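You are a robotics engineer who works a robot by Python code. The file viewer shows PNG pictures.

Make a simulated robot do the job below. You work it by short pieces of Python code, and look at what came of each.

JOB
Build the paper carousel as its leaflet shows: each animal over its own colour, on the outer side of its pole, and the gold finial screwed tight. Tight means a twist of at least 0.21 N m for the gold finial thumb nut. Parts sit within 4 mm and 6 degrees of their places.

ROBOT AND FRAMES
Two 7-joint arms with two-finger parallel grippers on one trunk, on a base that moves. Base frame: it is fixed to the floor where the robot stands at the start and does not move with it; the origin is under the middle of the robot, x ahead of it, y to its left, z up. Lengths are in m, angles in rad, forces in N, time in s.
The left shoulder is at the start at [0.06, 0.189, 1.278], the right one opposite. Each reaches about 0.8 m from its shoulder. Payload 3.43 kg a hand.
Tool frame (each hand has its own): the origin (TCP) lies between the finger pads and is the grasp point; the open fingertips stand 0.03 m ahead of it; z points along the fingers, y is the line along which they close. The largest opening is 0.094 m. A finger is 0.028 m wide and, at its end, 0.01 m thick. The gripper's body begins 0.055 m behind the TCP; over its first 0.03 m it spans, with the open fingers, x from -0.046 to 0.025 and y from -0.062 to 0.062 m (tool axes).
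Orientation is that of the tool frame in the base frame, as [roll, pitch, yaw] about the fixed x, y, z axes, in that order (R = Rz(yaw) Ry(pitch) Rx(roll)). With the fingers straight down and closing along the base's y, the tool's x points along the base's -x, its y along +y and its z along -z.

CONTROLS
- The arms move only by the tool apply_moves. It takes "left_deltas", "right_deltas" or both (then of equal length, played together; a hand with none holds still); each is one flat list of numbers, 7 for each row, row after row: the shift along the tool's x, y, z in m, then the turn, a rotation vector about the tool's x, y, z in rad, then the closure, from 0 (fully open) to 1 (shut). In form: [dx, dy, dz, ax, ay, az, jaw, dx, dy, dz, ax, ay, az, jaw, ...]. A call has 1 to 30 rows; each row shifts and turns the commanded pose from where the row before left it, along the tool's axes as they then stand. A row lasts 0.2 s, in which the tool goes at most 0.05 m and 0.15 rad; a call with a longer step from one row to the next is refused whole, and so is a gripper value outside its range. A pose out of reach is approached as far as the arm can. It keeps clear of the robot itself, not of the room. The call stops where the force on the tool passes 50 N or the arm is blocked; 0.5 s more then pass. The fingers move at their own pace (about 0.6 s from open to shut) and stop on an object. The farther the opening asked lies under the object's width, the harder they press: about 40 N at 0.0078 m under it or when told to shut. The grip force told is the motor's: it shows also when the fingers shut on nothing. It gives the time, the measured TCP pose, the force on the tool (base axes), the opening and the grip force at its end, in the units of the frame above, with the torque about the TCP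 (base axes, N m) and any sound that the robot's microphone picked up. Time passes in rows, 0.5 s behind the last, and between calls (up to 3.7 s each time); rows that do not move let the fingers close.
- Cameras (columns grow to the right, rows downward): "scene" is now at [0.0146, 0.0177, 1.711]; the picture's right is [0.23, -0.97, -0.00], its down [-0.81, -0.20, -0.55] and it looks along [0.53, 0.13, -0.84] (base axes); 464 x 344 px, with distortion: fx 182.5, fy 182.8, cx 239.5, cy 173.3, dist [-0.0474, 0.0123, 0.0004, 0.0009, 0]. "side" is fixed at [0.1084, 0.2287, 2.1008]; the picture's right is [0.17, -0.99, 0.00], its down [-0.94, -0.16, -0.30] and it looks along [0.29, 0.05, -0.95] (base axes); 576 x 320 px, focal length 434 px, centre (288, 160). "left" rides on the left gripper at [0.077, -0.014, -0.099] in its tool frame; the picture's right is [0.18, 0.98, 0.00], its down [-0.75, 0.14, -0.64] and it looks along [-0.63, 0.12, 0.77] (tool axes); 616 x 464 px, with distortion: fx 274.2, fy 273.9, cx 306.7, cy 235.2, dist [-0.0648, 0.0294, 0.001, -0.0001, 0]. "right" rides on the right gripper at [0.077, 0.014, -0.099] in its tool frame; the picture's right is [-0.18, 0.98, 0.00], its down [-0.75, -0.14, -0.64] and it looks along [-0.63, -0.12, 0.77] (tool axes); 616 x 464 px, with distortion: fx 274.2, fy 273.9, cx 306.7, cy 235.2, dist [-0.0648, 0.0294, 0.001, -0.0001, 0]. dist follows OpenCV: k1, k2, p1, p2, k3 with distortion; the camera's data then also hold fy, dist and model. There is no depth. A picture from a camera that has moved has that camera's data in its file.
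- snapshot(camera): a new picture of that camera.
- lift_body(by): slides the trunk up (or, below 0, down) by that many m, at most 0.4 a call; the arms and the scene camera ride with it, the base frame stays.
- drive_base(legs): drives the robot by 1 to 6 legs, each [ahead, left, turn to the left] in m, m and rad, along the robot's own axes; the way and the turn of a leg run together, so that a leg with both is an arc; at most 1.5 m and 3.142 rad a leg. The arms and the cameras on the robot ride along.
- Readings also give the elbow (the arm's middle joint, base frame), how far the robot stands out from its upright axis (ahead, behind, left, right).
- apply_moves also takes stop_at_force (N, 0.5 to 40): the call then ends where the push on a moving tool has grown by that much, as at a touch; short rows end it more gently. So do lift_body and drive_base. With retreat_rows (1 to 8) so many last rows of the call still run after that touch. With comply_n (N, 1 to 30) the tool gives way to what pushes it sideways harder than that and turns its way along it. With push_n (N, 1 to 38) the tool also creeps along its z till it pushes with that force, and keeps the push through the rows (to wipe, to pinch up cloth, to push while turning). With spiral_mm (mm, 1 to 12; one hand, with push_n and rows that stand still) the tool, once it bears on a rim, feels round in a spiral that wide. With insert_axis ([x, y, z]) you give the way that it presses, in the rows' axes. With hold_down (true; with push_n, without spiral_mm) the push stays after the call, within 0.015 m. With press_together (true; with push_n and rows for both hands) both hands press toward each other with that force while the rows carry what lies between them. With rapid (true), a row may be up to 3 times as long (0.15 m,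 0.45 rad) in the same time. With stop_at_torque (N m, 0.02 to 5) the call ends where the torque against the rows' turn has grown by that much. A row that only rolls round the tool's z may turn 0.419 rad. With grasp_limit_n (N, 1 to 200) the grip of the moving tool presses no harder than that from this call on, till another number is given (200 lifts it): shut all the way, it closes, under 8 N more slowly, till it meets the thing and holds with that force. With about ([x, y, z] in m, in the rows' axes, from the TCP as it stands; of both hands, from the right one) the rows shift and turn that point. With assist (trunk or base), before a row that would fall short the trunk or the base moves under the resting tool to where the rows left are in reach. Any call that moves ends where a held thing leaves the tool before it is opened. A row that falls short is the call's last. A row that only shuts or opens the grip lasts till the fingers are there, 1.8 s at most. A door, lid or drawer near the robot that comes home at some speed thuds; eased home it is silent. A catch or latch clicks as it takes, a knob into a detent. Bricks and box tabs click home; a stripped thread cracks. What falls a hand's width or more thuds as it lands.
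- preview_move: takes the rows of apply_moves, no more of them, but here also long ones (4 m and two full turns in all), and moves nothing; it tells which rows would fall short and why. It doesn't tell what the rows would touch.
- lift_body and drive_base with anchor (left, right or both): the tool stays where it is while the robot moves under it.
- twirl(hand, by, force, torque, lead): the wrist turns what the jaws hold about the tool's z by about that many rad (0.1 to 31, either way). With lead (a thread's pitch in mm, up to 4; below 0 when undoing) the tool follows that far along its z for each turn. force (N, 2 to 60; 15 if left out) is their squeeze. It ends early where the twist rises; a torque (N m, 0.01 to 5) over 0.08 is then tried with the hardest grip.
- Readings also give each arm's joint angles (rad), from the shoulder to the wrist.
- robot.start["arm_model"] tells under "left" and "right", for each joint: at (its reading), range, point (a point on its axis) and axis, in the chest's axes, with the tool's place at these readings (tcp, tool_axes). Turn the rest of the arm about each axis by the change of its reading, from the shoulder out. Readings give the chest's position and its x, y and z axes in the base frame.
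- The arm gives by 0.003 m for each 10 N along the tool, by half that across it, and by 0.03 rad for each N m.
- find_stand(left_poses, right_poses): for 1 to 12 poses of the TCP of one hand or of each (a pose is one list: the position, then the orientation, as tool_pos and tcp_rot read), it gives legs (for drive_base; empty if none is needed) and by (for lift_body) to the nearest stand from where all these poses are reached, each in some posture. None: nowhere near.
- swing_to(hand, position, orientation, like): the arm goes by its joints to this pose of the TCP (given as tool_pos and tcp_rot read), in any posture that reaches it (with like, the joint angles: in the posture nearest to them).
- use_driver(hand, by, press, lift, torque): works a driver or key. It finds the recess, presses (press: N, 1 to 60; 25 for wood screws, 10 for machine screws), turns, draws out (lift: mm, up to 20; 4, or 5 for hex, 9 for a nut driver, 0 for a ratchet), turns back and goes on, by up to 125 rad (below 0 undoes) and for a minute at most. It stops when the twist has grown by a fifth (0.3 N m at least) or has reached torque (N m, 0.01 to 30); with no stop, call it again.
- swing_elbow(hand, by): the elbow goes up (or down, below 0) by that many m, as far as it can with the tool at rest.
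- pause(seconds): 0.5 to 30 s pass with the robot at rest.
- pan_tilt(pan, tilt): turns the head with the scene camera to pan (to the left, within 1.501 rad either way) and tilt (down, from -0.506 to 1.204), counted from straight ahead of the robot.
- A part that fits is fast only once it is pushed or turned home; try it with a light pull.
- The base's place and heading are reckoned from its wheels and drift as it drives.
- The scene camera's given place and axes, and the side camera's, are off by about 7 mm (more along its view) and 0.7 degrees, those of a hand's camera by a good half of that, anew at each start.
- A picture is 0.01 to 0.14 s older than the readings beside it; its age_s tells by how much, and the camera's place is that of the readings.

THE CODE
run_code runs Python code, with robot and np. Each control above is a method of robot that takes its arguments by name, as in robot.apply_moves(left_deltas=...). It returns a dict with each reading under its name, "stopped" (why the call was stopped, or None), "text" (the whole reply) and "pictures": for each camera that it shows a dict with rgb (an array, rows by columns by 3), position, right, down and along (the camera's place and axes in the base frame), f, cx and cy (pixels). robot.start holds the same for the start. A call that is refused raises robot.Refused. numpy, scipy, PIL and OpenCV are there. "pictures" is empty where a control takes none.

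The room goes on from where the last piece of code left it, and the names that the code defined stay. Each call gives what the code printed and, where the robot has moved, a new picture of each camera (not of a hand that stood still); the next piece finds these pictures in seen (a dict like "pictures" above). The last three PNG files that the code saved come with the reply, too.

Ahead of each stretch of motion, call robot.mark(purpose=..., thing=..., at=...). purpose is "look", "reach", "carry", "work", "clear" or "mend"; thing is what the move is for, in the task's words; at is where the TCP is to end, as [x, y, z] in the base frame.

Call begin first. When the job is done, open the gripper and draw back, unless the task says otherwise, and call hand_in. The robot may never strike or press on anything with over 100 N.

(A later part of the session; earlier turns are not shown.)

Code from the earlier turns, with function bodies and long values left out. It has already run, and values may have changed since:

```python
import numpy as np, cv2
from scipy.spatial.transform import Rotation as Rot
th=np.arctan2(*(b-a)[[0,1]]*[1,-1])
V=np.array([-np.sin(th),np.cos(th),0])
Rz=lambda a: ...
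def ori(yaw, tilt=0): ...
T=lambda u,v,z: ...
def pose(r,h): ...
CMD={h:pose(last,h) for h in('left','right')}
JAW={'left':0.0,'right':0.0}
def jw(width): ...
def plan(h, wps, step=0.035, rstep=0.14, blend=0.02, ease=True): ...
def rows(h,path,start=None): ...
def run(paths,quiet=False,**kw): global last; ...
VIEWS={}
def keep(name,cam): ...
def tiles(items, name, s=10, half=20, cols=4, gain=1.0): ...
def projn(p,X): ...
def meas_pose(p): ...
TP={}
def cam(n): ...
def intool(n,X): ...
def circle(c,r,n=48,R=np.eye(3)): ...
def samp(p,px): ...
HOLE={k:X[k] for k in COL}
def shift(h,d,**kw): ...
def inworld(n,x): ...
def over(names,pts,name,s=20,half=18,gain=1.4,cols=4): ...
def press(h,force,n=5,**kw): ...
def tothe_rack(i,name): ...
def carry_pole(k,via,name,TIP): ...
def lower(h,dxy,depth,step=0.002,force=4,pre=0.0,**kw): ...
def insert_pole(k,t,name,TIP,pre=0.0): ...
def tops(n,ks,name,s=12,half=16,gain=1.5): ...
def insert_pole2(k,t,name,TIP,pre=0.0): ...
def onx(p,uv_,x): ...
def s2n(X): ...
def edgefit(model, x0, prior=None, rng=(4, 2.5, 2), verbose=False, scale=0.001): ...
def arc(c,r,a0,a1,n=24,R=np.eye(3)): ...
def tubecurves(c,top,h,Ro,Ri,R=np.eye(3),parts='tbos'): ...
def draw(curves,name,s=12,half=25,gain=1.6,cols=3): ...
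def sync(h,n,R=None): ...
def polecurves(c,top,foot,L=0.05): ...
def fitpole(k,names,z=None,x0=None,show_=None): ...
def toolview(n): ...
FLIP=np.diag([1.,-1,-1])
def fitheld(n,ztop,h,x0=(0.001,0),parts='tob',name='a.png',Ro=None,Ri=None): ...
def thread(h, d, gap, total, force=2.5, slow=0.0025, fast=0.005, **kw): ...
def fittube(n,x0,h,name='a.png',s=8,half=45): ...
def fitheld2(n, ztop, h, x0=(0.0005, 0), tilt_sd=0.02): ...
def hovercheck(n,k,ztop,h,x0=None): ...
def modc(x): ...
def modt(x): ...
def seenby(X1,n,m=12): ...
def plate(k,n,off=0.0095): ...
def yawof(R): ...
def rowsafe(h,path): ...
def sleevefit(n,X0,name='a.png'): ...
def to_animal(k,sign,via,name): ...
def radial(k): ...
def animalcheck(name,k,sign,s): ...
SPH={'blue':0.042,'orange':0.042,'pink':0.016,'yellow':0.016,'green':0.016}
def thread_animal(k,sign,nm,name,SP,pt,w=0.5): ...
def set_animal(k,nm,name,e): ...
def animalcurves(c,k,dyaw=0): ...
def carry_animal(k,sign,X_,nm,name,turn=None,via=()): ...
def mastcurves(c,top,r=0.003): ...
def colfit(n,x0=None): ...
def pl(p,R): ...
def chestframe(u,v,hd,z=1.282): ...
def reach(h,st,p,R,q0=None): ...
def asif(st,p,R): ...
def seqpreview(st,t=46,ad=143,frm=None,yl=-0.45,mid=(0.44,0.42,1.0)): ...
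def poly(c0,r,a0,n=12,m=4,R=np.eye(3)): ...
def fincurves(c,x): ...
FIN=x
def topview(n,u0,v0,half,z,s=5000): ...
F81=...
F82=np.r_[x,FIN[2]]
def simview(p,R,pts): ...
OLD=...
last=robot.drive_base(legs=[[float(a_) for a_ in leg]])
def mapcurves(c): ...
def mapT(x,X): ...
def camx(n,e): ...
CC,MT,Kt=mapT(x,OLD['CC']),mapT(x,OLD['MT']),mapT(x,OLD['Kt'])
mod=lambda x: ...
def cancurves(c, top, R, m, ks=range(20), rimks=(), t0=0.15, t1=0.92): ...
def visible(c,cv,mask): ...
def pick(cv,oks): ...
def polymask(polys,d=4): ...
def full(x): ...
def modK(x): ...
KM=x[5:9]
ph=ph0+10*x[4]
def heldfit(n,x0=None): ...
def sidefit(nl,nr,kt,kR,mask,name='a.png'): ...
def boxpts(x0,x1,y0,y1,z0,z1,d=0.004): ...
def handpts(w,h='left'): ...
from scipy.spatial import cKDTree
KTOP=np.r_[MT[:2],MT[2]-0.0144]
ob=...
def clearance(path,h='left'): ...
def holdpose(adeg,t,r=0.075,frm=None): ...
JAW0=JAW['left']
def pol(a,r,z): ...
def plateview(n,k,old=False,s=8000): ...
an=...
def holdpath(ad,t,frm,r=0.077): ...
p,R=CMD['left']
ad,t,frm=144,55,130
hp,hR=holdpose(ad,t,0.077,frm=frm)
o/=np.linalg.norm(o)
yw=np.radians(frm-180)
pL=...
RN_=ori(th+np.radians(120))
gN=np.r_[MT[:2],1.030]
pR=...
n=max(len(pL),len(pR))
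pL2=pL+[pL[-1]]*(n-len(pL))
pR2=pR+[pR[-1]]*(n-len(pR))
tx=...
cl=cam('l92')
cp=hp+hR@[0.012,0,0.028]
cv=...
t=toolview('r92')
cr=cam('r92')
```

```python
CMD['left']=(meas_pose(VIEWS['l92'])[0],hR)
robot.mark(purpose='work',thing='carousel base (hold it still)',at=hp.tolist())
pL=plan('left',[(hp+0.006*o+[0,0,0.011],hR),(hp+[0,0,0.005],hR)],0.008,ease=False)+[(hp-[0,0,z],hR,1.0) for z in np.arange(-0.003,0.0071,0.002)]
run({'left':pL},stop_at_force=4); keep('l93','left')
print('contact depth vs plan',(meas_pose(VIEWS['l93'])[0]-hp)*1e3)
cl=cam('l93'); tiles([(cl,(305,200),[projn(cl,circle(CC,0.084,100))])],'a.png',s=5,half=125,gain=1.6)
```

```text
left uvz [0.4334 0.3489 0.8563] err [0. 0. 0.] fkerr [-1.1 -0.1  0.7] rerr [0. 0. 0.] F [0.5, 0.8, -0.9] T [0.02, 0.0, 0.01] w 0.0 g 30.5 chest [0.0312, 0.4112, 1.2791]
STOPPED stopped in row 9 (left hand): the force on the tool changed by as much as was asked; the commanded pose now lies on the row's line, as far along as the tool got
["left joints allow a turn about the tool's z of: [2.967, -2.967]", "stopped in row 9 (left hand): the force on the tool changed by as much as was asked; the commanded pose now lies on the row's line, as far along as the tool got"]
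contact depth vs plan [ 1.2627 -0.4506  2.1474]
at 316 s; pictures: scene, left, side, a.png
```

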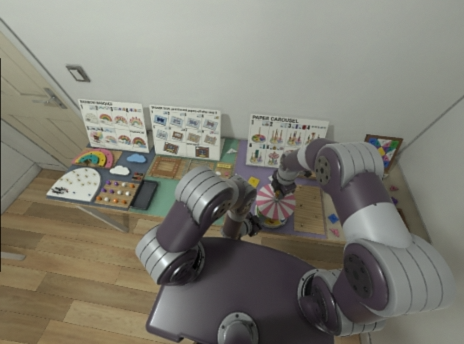

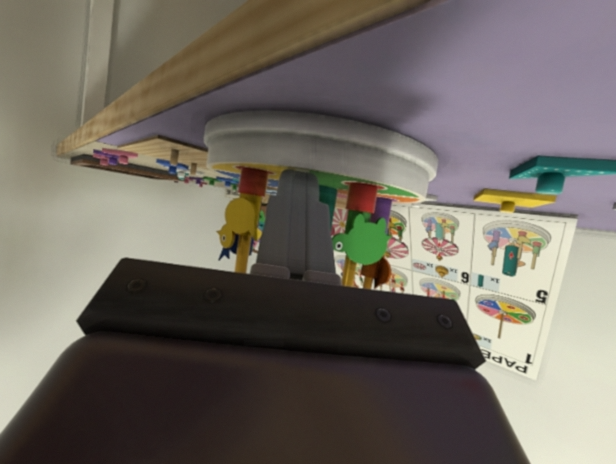

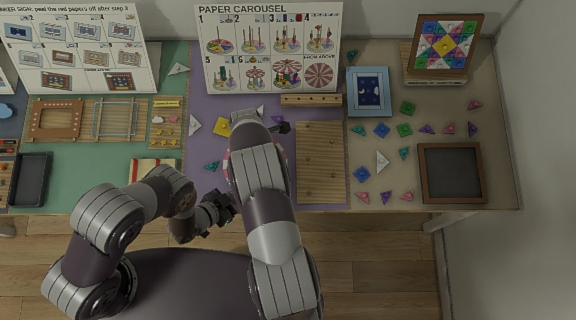

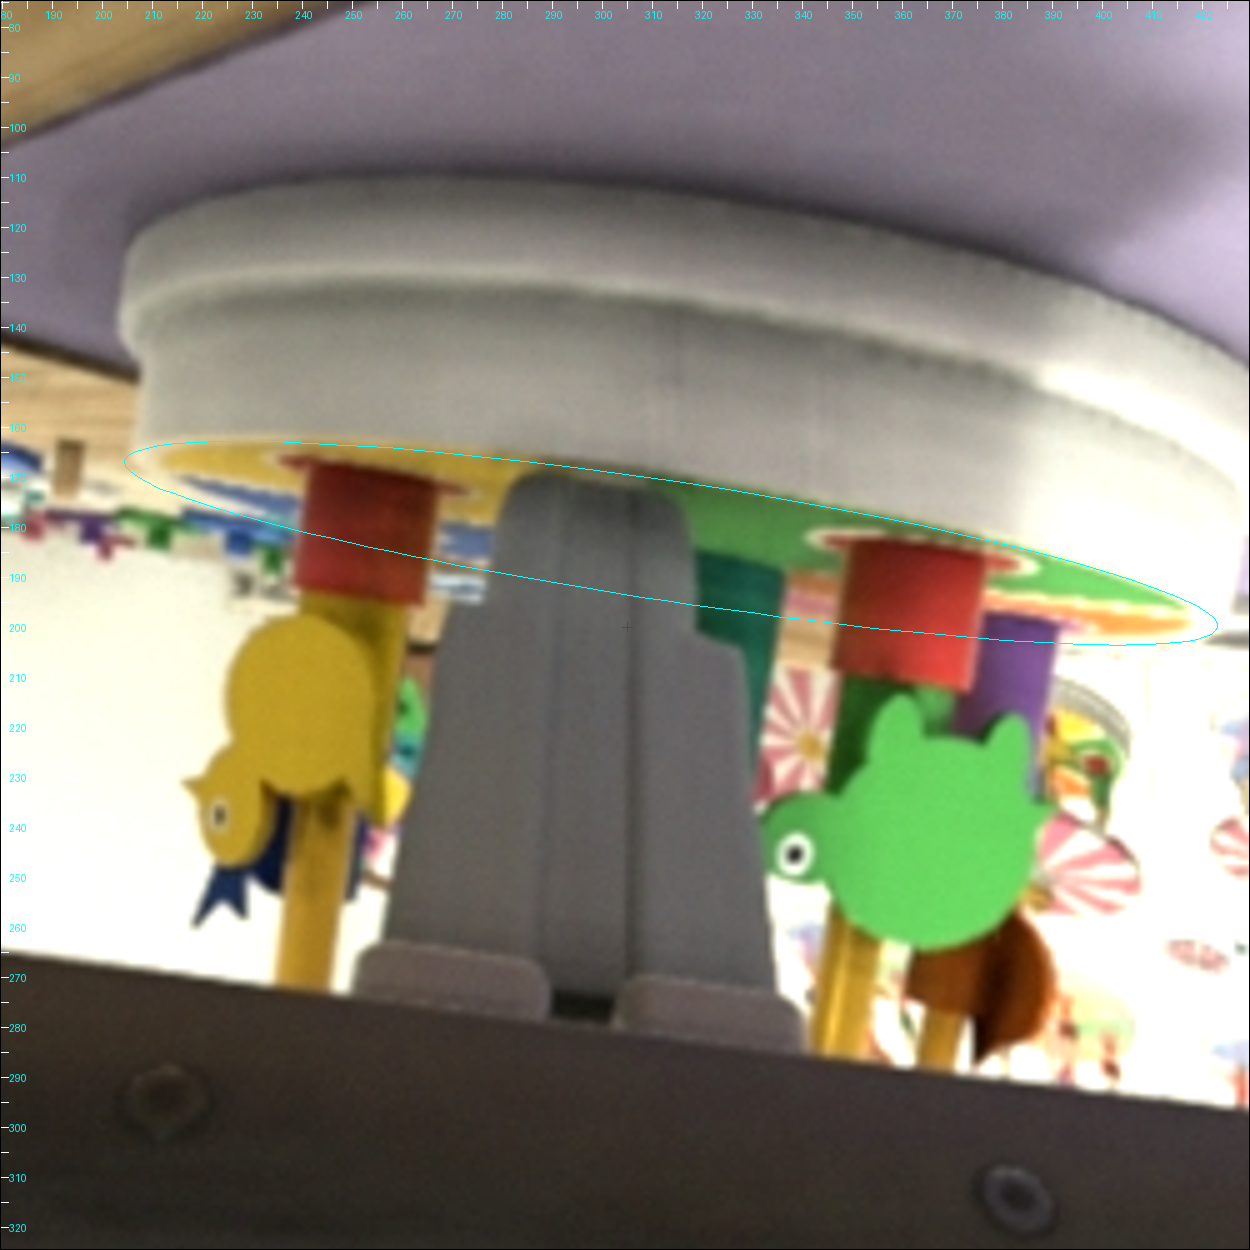

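```python
CMD['left']=(CMD['left'][0],hR)
ax_=[float(a_) for a_ in hR.T@[0,0,-1]]
r=press('left',14,n=4,insert_axis=ax_,hold_down=True)
keep('l94','left'); keep('r94','right')
RNT0=meas_pose(VIEWS['r82'])[1].T@Rz(OLD['th']+np.radians(13.4))
def nutcurves(t,b,Rr):
    # b: centre of the disc's underside
    d=Rr.T@(t['position']-b); a=np.arctan2(d[1],d[0]); out=[]
    for z,span in((0,1.0),(FIN[3],1.15)):
        Pp=poly([0,0,z],FIN[4],0,m=5); an_=np.arctan2(Pp[:,1],Pp[:,0]); dd=(an_-a+np.pi)%(2*np.pi)-np.pi; i=np.where(abs(dd[:-1])<span)[0]; i=i[np.argsort(dd[i])]; out.append((t,b+Pp[i]@Rr.T))
    out.append((t,arc(b+Rr@[0,0,FIN[5]],FIN[6],a-1.0,a+1.0,16,Rr))); out.append((t,arc(b+Rr@[0,0,0.0268],0.0019,a+1.8,a+4.5,10,Rr)))
    return out
t=toolview('r94'); ps=lambda x:(x[:3],Rot.from_rotvec(10*x[3:]).as_matrix()@RNT0); n0=np.r_[0,0,0.0288,0,0,0]
sel=nutcurves(t,*ps(n0)); loc=[(X1-ps(n0)[0])@ps(n0)[1] for _,X1 in sel]
modN=lambda x,t=None:[(t,ps(x)[0]+l_@ps(x)[1].T) for l_ in loc]
ts=[toolview(n) for n in('r84','r85','r92','r94')]
xn=edgefit(lambda x:sum([modN(x,t_) for t_ in ts],[]),n0,rng=(3,2,1.5),prior=lambda x:np.r_[(x[2]-0.0288)/0.0004,x[3:5]/0.0003]); print('nut',xn[:3]*1e3,xn[3:]*1e4)
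draw(sum([modN(xn,t_) for t_ in ts],[]),'a.png',s=8,half=40,cols=2,gain=1.8)
```

```text
left uvz [0.4333 0.3488 0.8558] err [0. 0. 0.] fkerr [-1.7 -1.  -0.1] rerr [0. 0. 0.] F [-0.6, -0.5, 15.8] T [-0.13, -0.23, 0.03] w 0.0 g 30.4 chest [0.0294, 0.4103, 1.2788]
["left joints allow a turn about the tool's z of: [2.967, -2.967]"]
nut [-1.1146 -0.0695 29.1075] [-3.2061 -5.7203 11.4578]
at 317 s; pictures: scene, side, a.png
```

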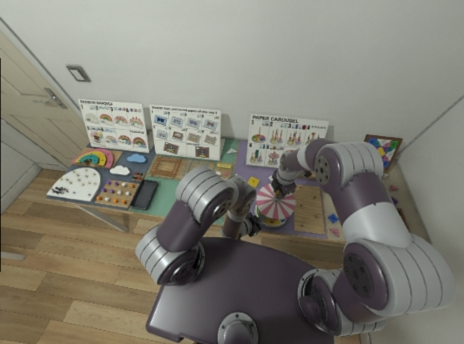

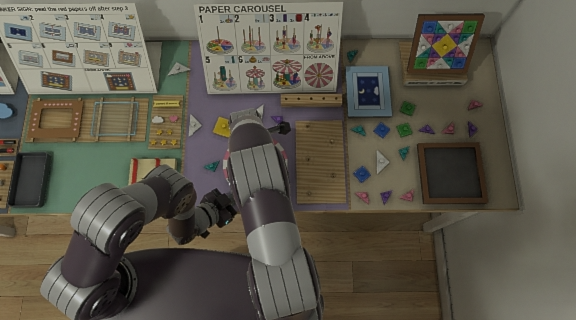

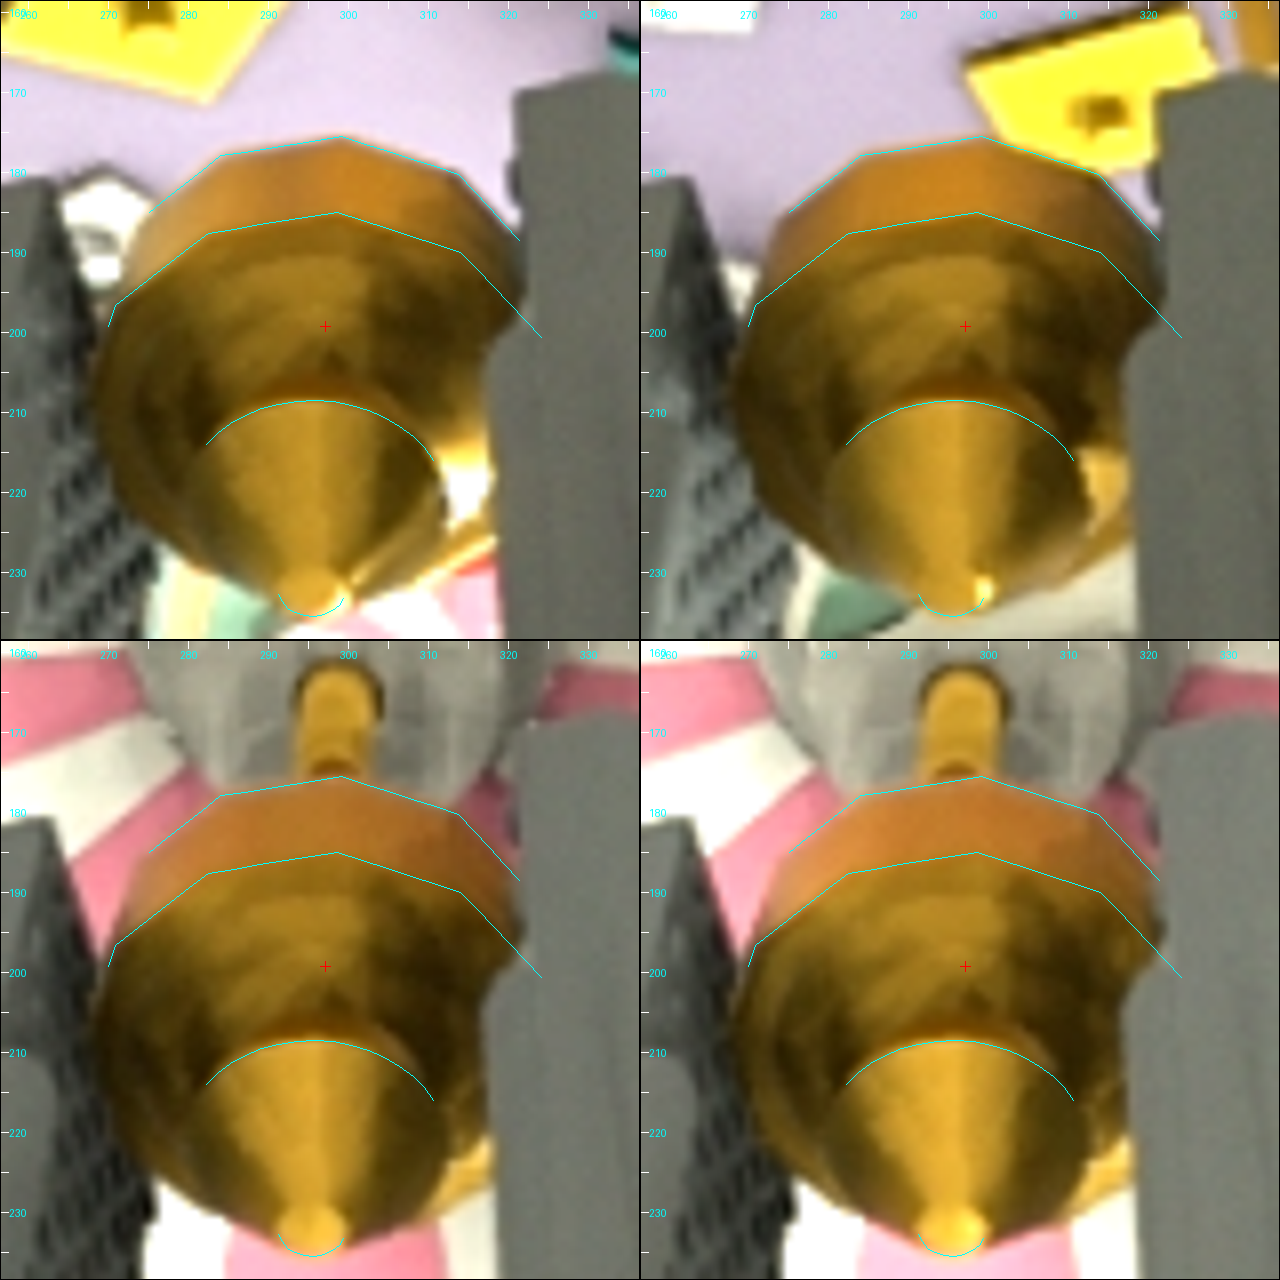

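```python
print('from poses',intool('r83',F82)*1e3,intool('r83',F81)*1e3,intool('r82',F82)*1e3)
def modN(x,t): return [(t,ps(x)[0]+l_@ps(x)[1].T) for l_ in loc]
for n in('r82','r83','r84','r85','r89','r92','r94'):
    t_=toolview(n); z0=0.0304 if n=='r82' else 0.0288
    x=edgefit(lambda x:modN(x,t_),np.r_[0.0007 if n=='r82' else -0.001,0,z0,0,0,0],rng=(3,2,1.5),prior=lambda x:np.r_[(x[2]-z0)/0.002,x[3:5]/0.003]); print(n,x[:3]*1e3,'mrad',x[3:]*1e4)
BODYR=[(98,324),(470,282),(521,366),(590,464),(0,464),(48,405)]
MN=polymask([BODYR,[(245,182),(265,180),(277,230),(270,310),(185,312),(222,220)],[(321,168),(344,168),(384,292),(322,298)],[(268,130),(328,130),(328,238),(268,238)]])
def mastintool(n,mask=MN,name='b.png',x0=None):
    t=toolview(n); pr,Rr=meas_pose(VIEWS[n]); top0=Rr.T@(KTOP-pr); R0_=Rr.T@Rz(ph)
    ps_=lambda x:(top0+x[:3],Rot.from_rotvec(10*x[3:]).as_matrix()@R0_)
    fl=lambda x:cancurves(t,*ps_(x),KM,rimks=range(20)); x0=np.zeros(6) if x0 is None else x0
    oks=visible(None,fl(x0),mask); mod=lambda x:pick(fl(x),oks)
    x=edgefit(mod,x0,rng=(5,3,2,1.5)); top,Rk=ps_(x); draw(mod(x)+[(t,circle(top,0.0035,24,Rk))],name,s=4,half=150,gain=1.4)
    return top,Rk,x
top,Rk,x=mastintool('r94'); print('hub top in tool',top*1e3,'axis',Rk[:,2],'corr',x*1e3)
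t=toolview('r94'); mod=lambda x:tubecurves(t,np.r_[x[:2],top[2]-0.008],0.007,0.003,0,FLIP,'s')+[(t,arc(np.r_[x[:2],top[2]],0.003,-1.2,1.2,10))]
xm=edgefit(mod,top[:2],rng=(2,1.5,1.2)); print('mast',xm*1e3); tiles([(t,(297,168),[projn(t,X1) for _,X1 in mod(xm)]+[projn(t,circle(top,0.0035))]),(t,(297,168))],'a.png',s=20,half=18,gain=1.8)
```

```text
from poses [-1.8233 -0.1053 29.606 ] [-1.0018  0.5197 29.6086] [ 0.7402 -0.3447 30.3777]
r82 [ 1.3232 -0.1786 28.7737] mrad [  5.4263 -17.8064  -7.7566]
r83 [ 0.0826  0.3671 26.6775] mrad [ -1.8141 -17.6887  18.4835]
r84 [-1.7444 -0.0394 30.3369] mrad [-21.0912  -2.1487   1.7969]
r85 [-0.8864  0.0596 28.5495] mrad [ -7.1261 -13.4492  24.206 ]
r89 [-0.7727  0.07   28.2817] mrad [ -2.1772 -15.0028  24.0266]
r92 [-0.7731  0.2432 27.9004] mrad [ -6.7144 -28.6807  -2.227 ]
r94 [-0.6466  0.2923 27.621 ] mrad [ -8.6616 -31.842   14.524 ]
hub top in tool [ 1.2655 -0.6739 65.5432] axis [-0.0026 -0.0025 -1.    ] corr [ 0.3034 -0.1457  0.1554  0.2769 -0.0604 -0.1755]
mast [ 1.0205 -1.0587]
at 317 s; pictures: b.png, a.png
```

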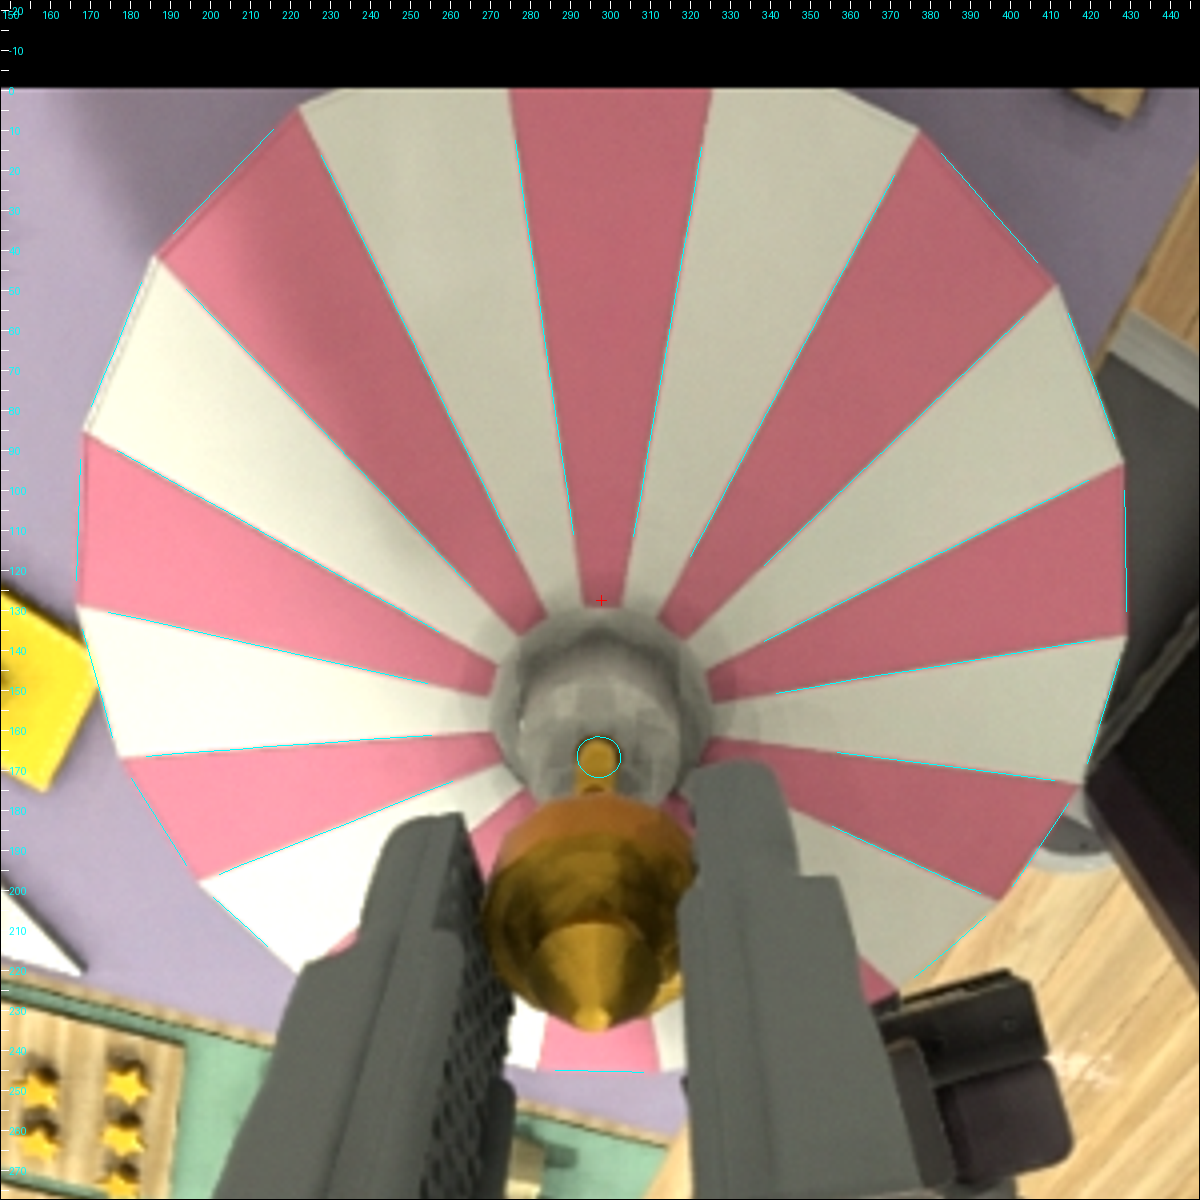

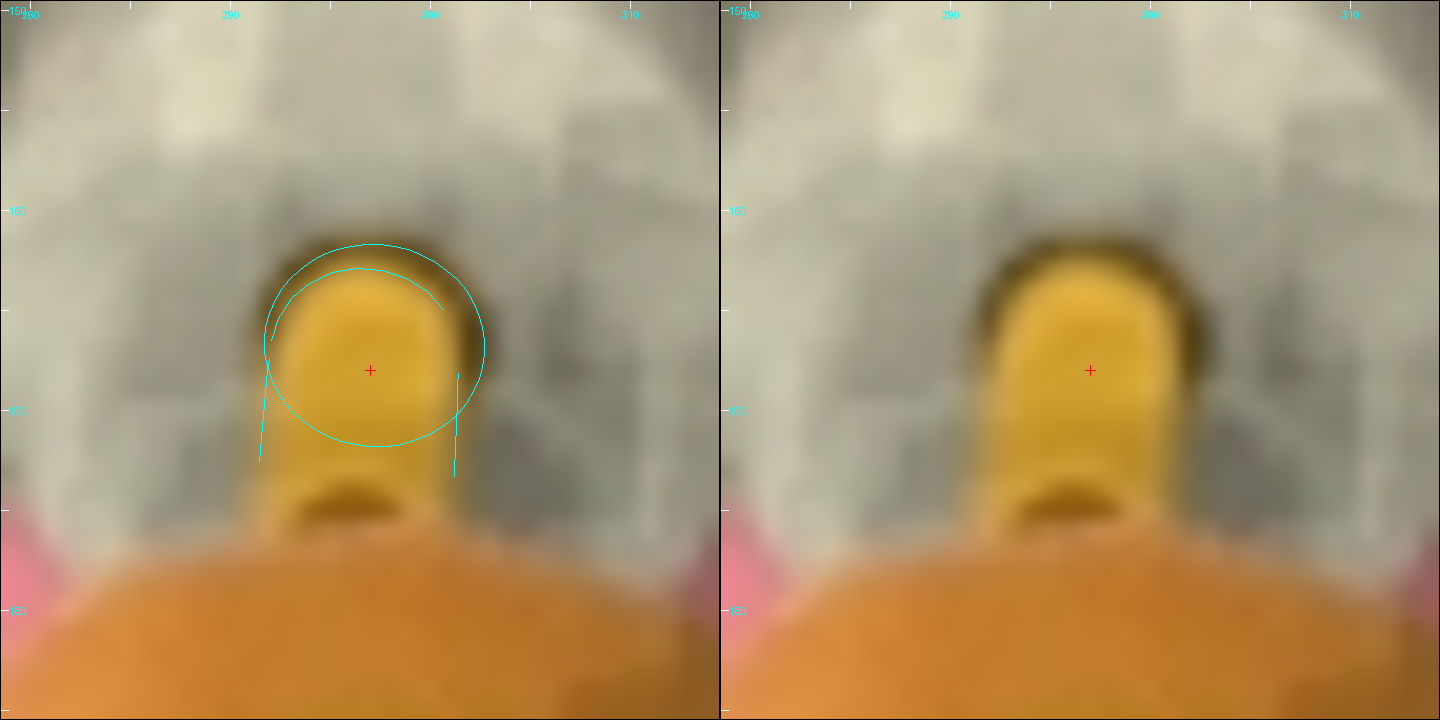

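```python
NUT=np.array([-0.0013,0.0,0.0293])
CMD['right']=meas_pose(VIEWS['r94']); p,R=CMD['right']
Rv=ori(yawof(R)); d_=R@np.r_[(np.array([0.0011,-0.0009])-NUT[:2])*0.85,0]
robot.mark(purpose='carry',thing='gold finial',at=(p+d_-[0,0,0.019]).tolist())
run({'right':[(p+d_*0.7-[0,0,0.006],R,1.0),(p+d_-[0,0,0.013],R,1.0)]}); print('left F',last.get('left_contact_force'))
keep('r95','right'); top,Rk,x=mastintool('r95'); print('hub top in tool',top*1e3,'axis',Rk[:,2],'corr',x*1e3)
t=toolview('r95'); tiles([(t,(297,190),[projn(t,circle(top,0.0128)),projn(t,circle(top,0.0035))]+[projn(t,X1) for _,X1 in modN(xn,t)])],'a.png',s=9,half=55,gain=1.8)
```

```text
right uvz [0.5049 0.2907 1.0179] err [-0.   0.5  0.4] fkerr [-1.5  0.1 -0.4] rerr [-0.001  0.003 -0.   ] F [-0.5, 0.2, -0.7] T [0.02, -0.03, -0.01] w 0.0279 g 15.7 chest [0.0298, 0.4103, 1.2786]
["right joints allow a turn about the tool's z of: [4.887, -1.047]"]
left F [-0.8, -0.5, 12.2]
hub top in tool [-0.8818 -0.2526 52.3763] axis [-0.0032 -0.001  -1.    ] corr [-0.1652 -0.0794  0.0627  0.3458  0.0313 -0.2266]
at 317 s; pictures: scene, right, side, b.png, a.png
```

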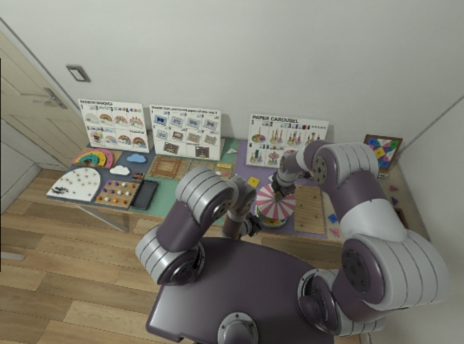

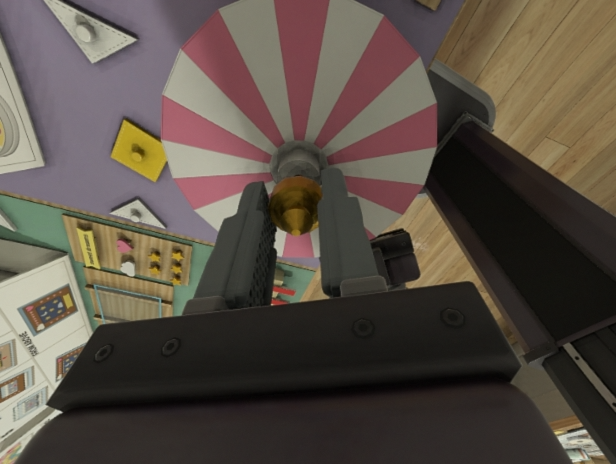

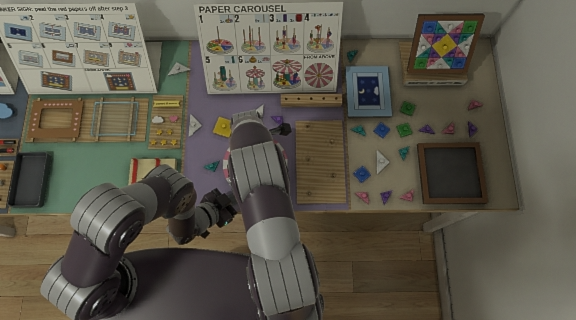

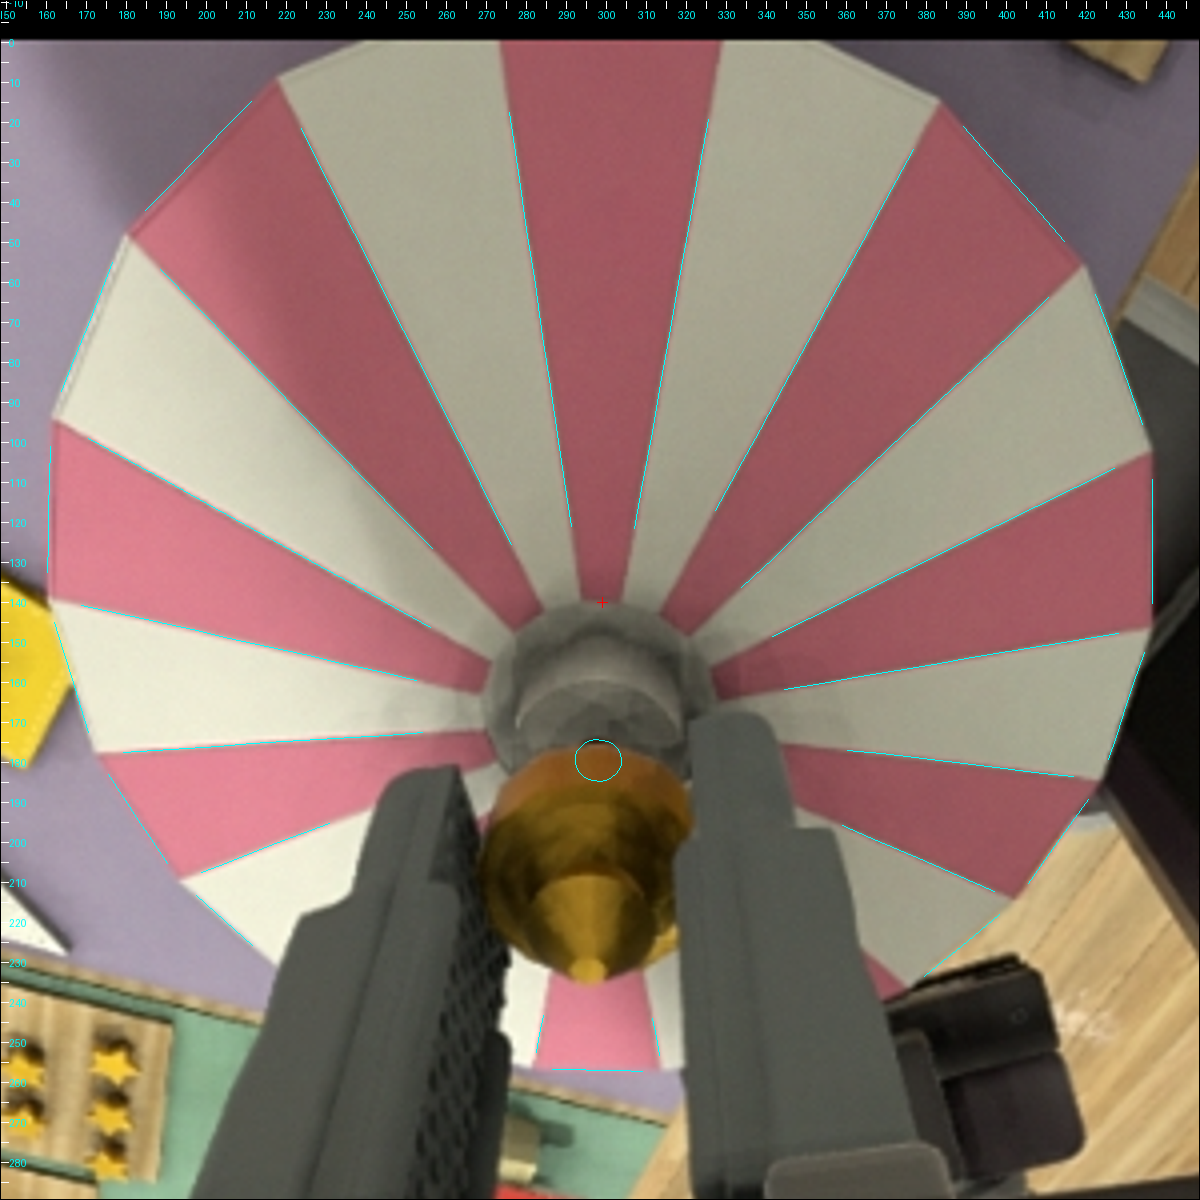

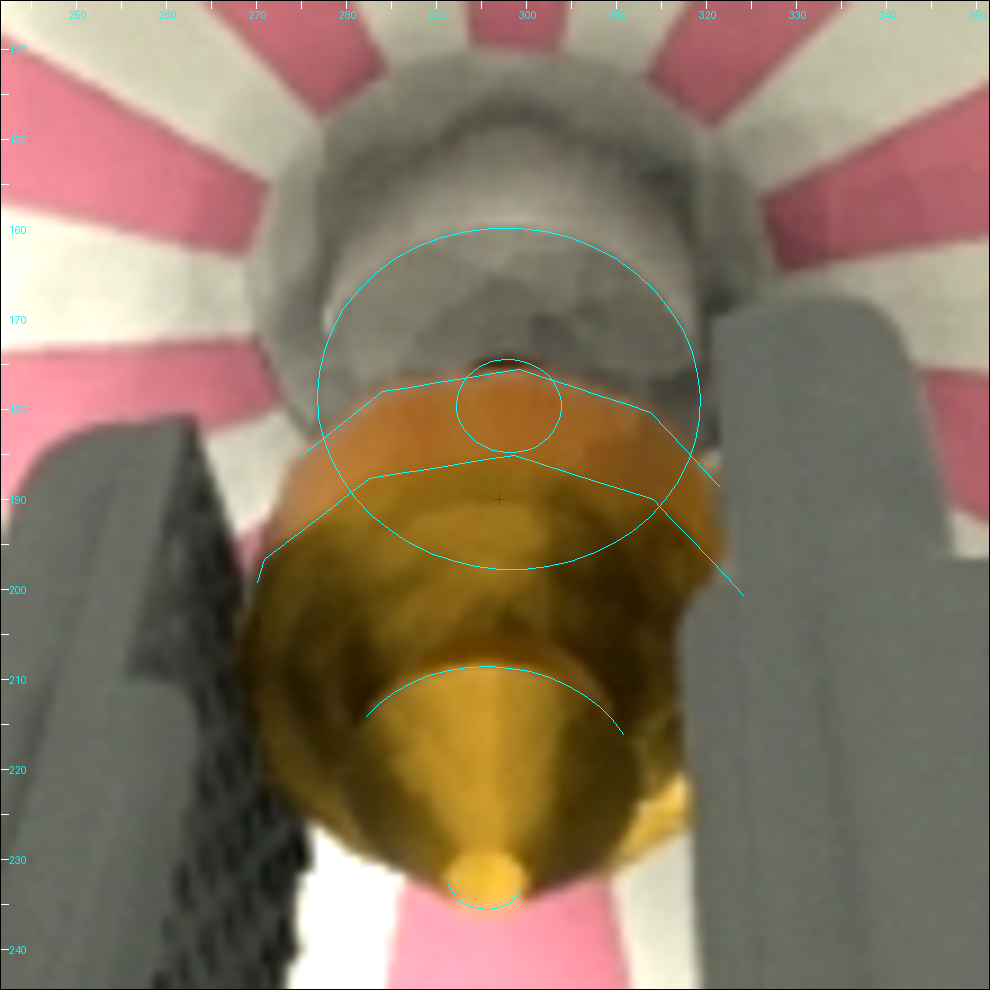

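```python
p,R=CMD['right']
lower('right',(R@[0.0001,-0.00035,0])[:2],0.014,step=0.0012,force=3); print('left F',last.get('left_contact_force'))
keep('r96','right'); top,Rk,x=mastintool('r96'); print('hub top in tool',top*1e3,'axis',Rk[:,2],'corr',x*1e3)
t=toolview('r96'); tiles([(t,(297,190),[projn(t,circle(top,0.0128))]+[projn(t,X1) for _,X1 in modN(xn,t)])],'b.png',s=9,half=55,gain=1.8)
print('mast top in tool z',top[2]*1e3-14.4)
```

```text
right uvz [0.5059 0.2917 1.001 ] err [ 0.5  1.4 -2.5] fkerr [-1.   0.7  0.2] rerr [-0.002  0.003 -0.002] F [1.9, -1.3, -1.1] T [-0.04, 0.03, -0.02] w 0.0276 g 13.0 chest [0.0298, 0.4101, 1.2787]
["right joints allow a turn about the tool's z of: [4.887, -1.047]"]
left F [-0.3, 0.5, 15.3]
hub top in tool [-0.6136  0.1173 37.815 ] axis [-0.003  -0.0005 -1.    ] corr [ 0.0272 -0.5207  0.2787  0.1011  0.011  -0.2987]
mast top in tool z 23.41496742018957
at 320 s; pictures: scene, right, side, b.png
```

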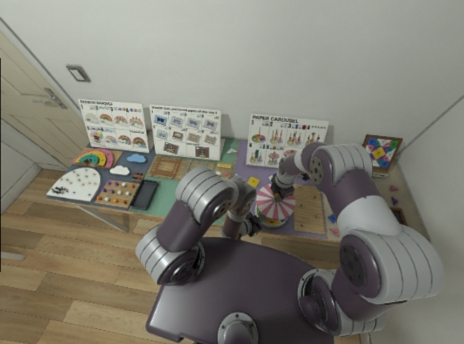

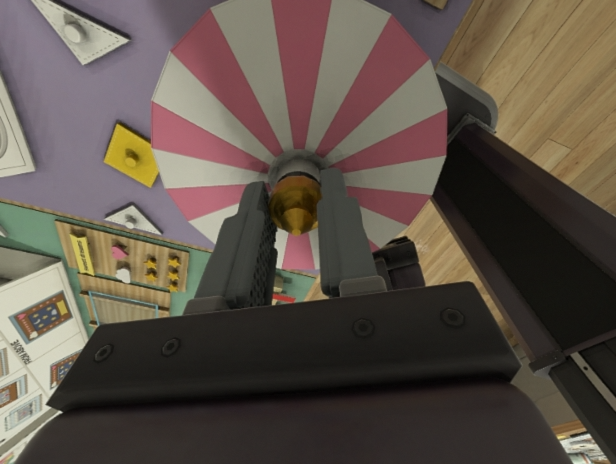

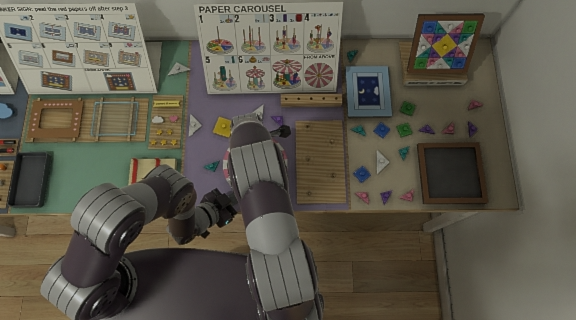

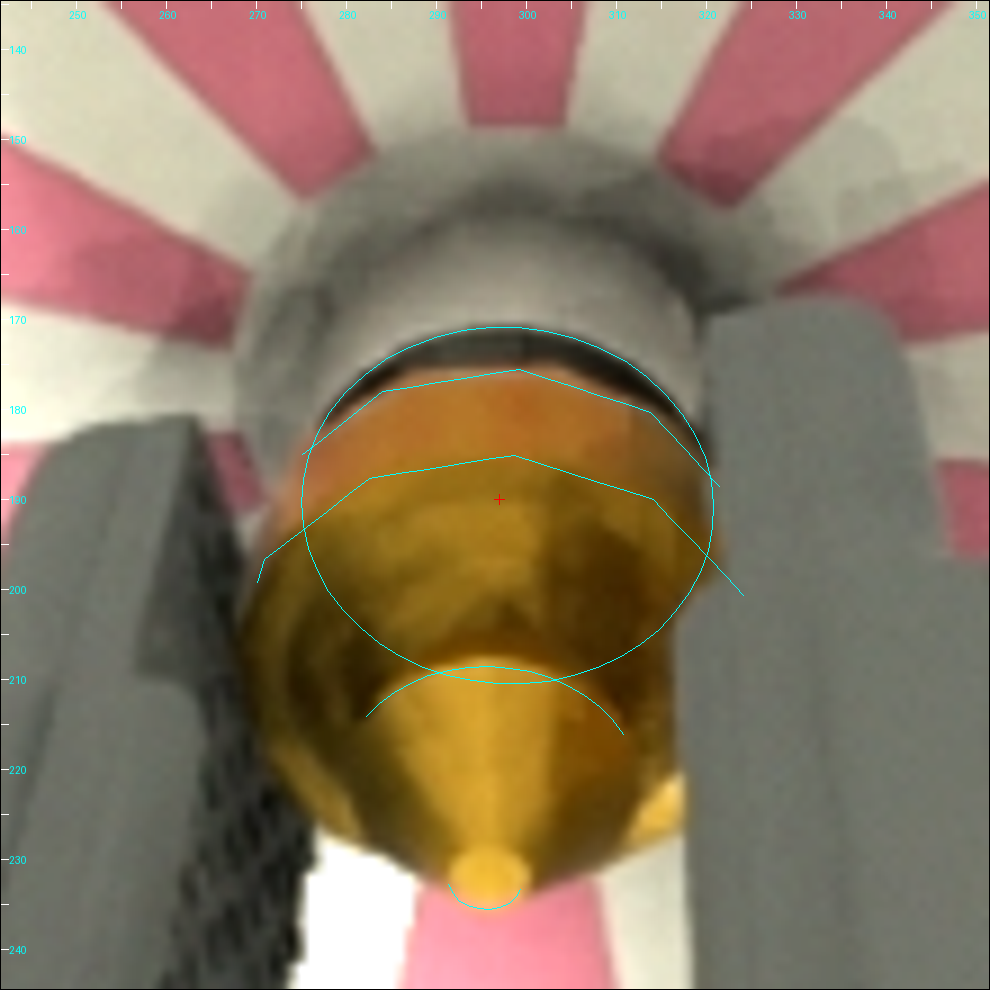

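```python
p,R=CMD['right']
lower('right',(R@[0.0003,0,0])[:2],0.005,step=0.0007,force=2.5); print('left F',last.get('left_contact_force'))
keep('r97','right'); top,Rk,x=mastintool('r97'); print('hub top in tool',top*1e3,'axis',Rk[:,2],'corr',x*1e3)
t=toolview('r97'); tiles([(t,(297,190),[projn(t,circle(top,0.0128))]+[projn(t,X1) for _,X1 in modN(xn,t)])],'b.png',s=9,half=55,gain=1.8)
print('mast top in tool z',top[2]*1e3-14.4)
```

```text
right uvz [0.5059 0.2917 1.001 ] err [0. 0. 0.] fkerr [-1.9 -1.   1.8] rerr [0. 0. 0.] F [-0.8, 0.0, 1.8] T [-0.03, 0.09, 0.04] w 0.0271 g 13.0 chest [0.0292, 0.4104, 1.2787]
STOPPED stopped in row 4 (right hand): the force on the tool changed by as much as was asked; the commanded pose now lies on the row's line, as far along as the tool got
["right joints allow a turn about the tool's z of: [4.887, -1.047]", "stopped in row 4 (right hand): the force on the tool changed by as much as was asked; the commanded pose now lies on the row's line, as far along as the tool got"]
left F [-0.5, 0.5, 13.4]
hub top in tool [-0.7241  0.2219 37.818 ] axis [-0.0032 -0.0002 -1.    ] corr [-0.115  -0.2861  0.4562  0.1009  0.0013 -0.2805]
mast top in tool z 23.41803935705233
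at 322 s; pictures: scene, side, b.png
```

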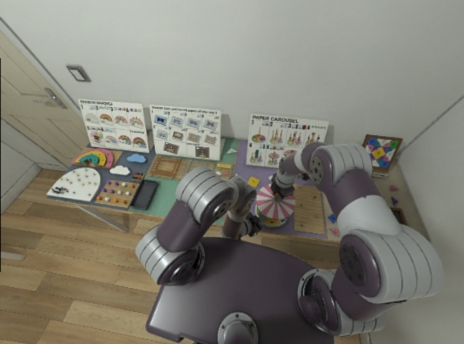

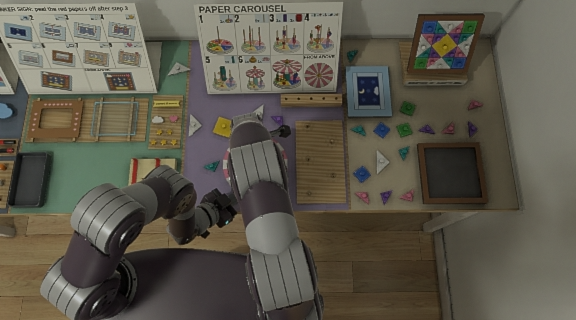

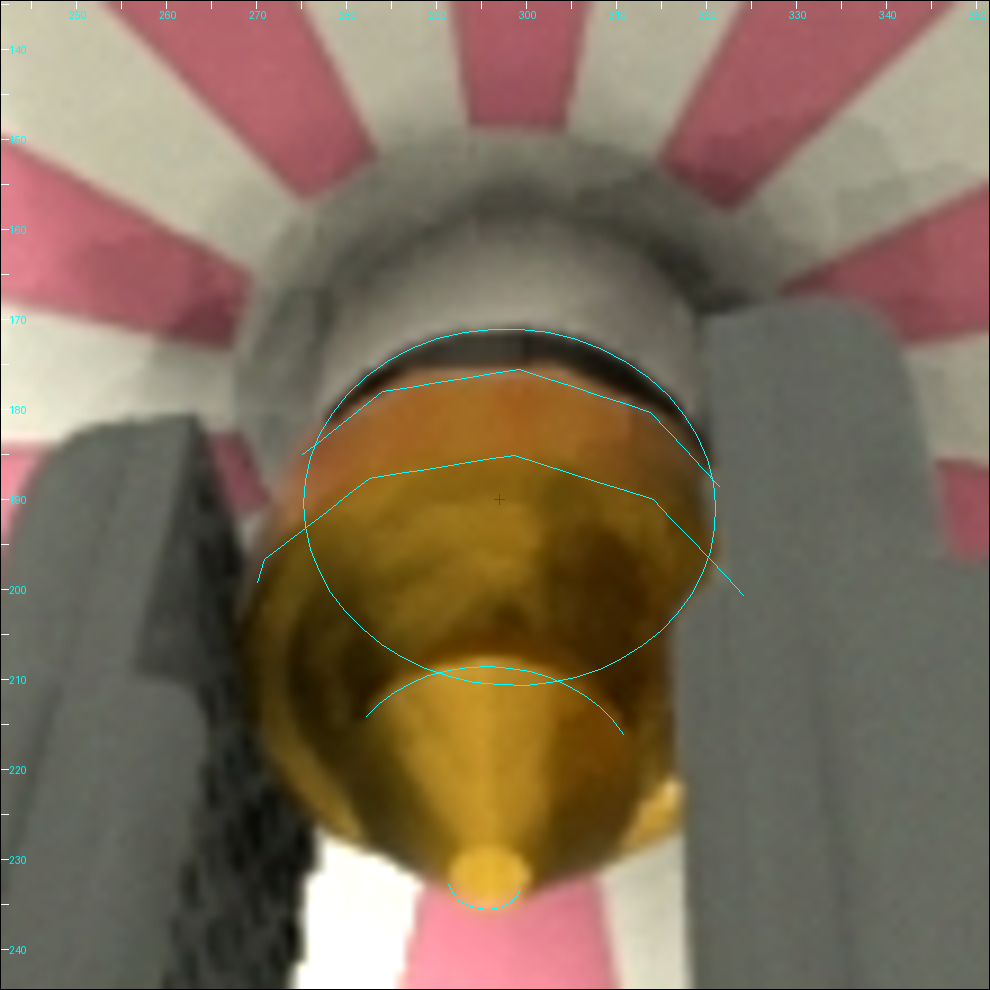

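```python
robot.mark(purpose='work',thing='gold finial',at=(CMD['right'][0]-[0,0,0.005]).tolist())
angs=[0.15,0.3]+[0.4]*9+[0.3,0.15]
rws=sum([[0,0,0,0,0,a_,1.0] for a_ in angs],[])
try:
    last=robot.apply_moves(right_deltas=rws,push_n=4,stop_at_torque=0.15,grasp_limit_n=200,about=[-0.0007,0.0002,0.0])
except robot.Refused as ex:
    print('refused',ex); last=robot.apply_moves(right_deltas=rws,push_n=4,stop_at_torque=0.15,grasp_limit_n=200)
CMD['right']=pose(last,'right'); print(last['text'])
keep('r98','right'); keep('l98','left'); top,Rk,x=mastintool('r98'); print('hub top in tool',top*1e3,'axis',Rk[:,2],'corr',x*1e3)
t=toolview('r98'); tiles([(t,(297,190),[projn(t,circle(top,0.0128))]+[projn(t,X1) for _,X1 in modN(xn,t)])],'a.png',s=9,half=55,gain=1.8)
```

```text
t: 324.7
left_tool_pos: [0.3655, 0.4187, 0.8558]
left_tcp_rot: [3.131, 0.979, 2.44]
left_contact_force: [-0.6, -0.1, 14.8]
left_still pressing with: 14
left_ft_torque: [-0.17, -0.15, 0.03]
left_gripper_width: 0.0
left_finger_force: 30.3
left_joint angles: [-0.52, 0.944, 1.374, 1.121, -0.206, -1.269, -0.079]
left_elbow: [0.2734, 0.5068, 1.2399]
right_tool_pos: [0.4468, 0.3771, 1.002]
right_tcp_rot: [-3.141, -0.001, 0.91]
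right_contact_force: [-0.1, -1.1, 3.4]
right_ft_torque: [-0.01, 0.02, -0.02]
right_gripper_width: 0.0271
right_finger_force: 37.8
right_joint angles: [-0.342, 0.363, 0.977, 1.316, 0.002, 0.483, 2.639]
right_elbow: [0.3001, 0.3106, 1.4282]
right joints allow a turn about the tool's z of: [0.349, -5.585]
trunk travel left (down, up): [-0.851, 0.139]
robot x, y, heading: [0.0291, 0.407, 0.072]
stands out: [0.503, 0.252, 0.278, 0.273]
chest position: [0.0292, 0.4104, 1.2787]
chest axes: [[0.9977, 0.0677, -0.0002], [-0.0677, 0.9977, 0.0], [0.0002, 0.0, 1.0]]
head pan, tilt: [0.237, 0.991]
hub top in tool [-0.4493 -0.3497 37.0921] axis [ 0.0017  0.0013 -1.    ] corr [ 1.6621 -0.4291 -0.1486  0.117   0.142   0.6173]
at 325 s; pictures: scene, right, side, b.png, a.png
```

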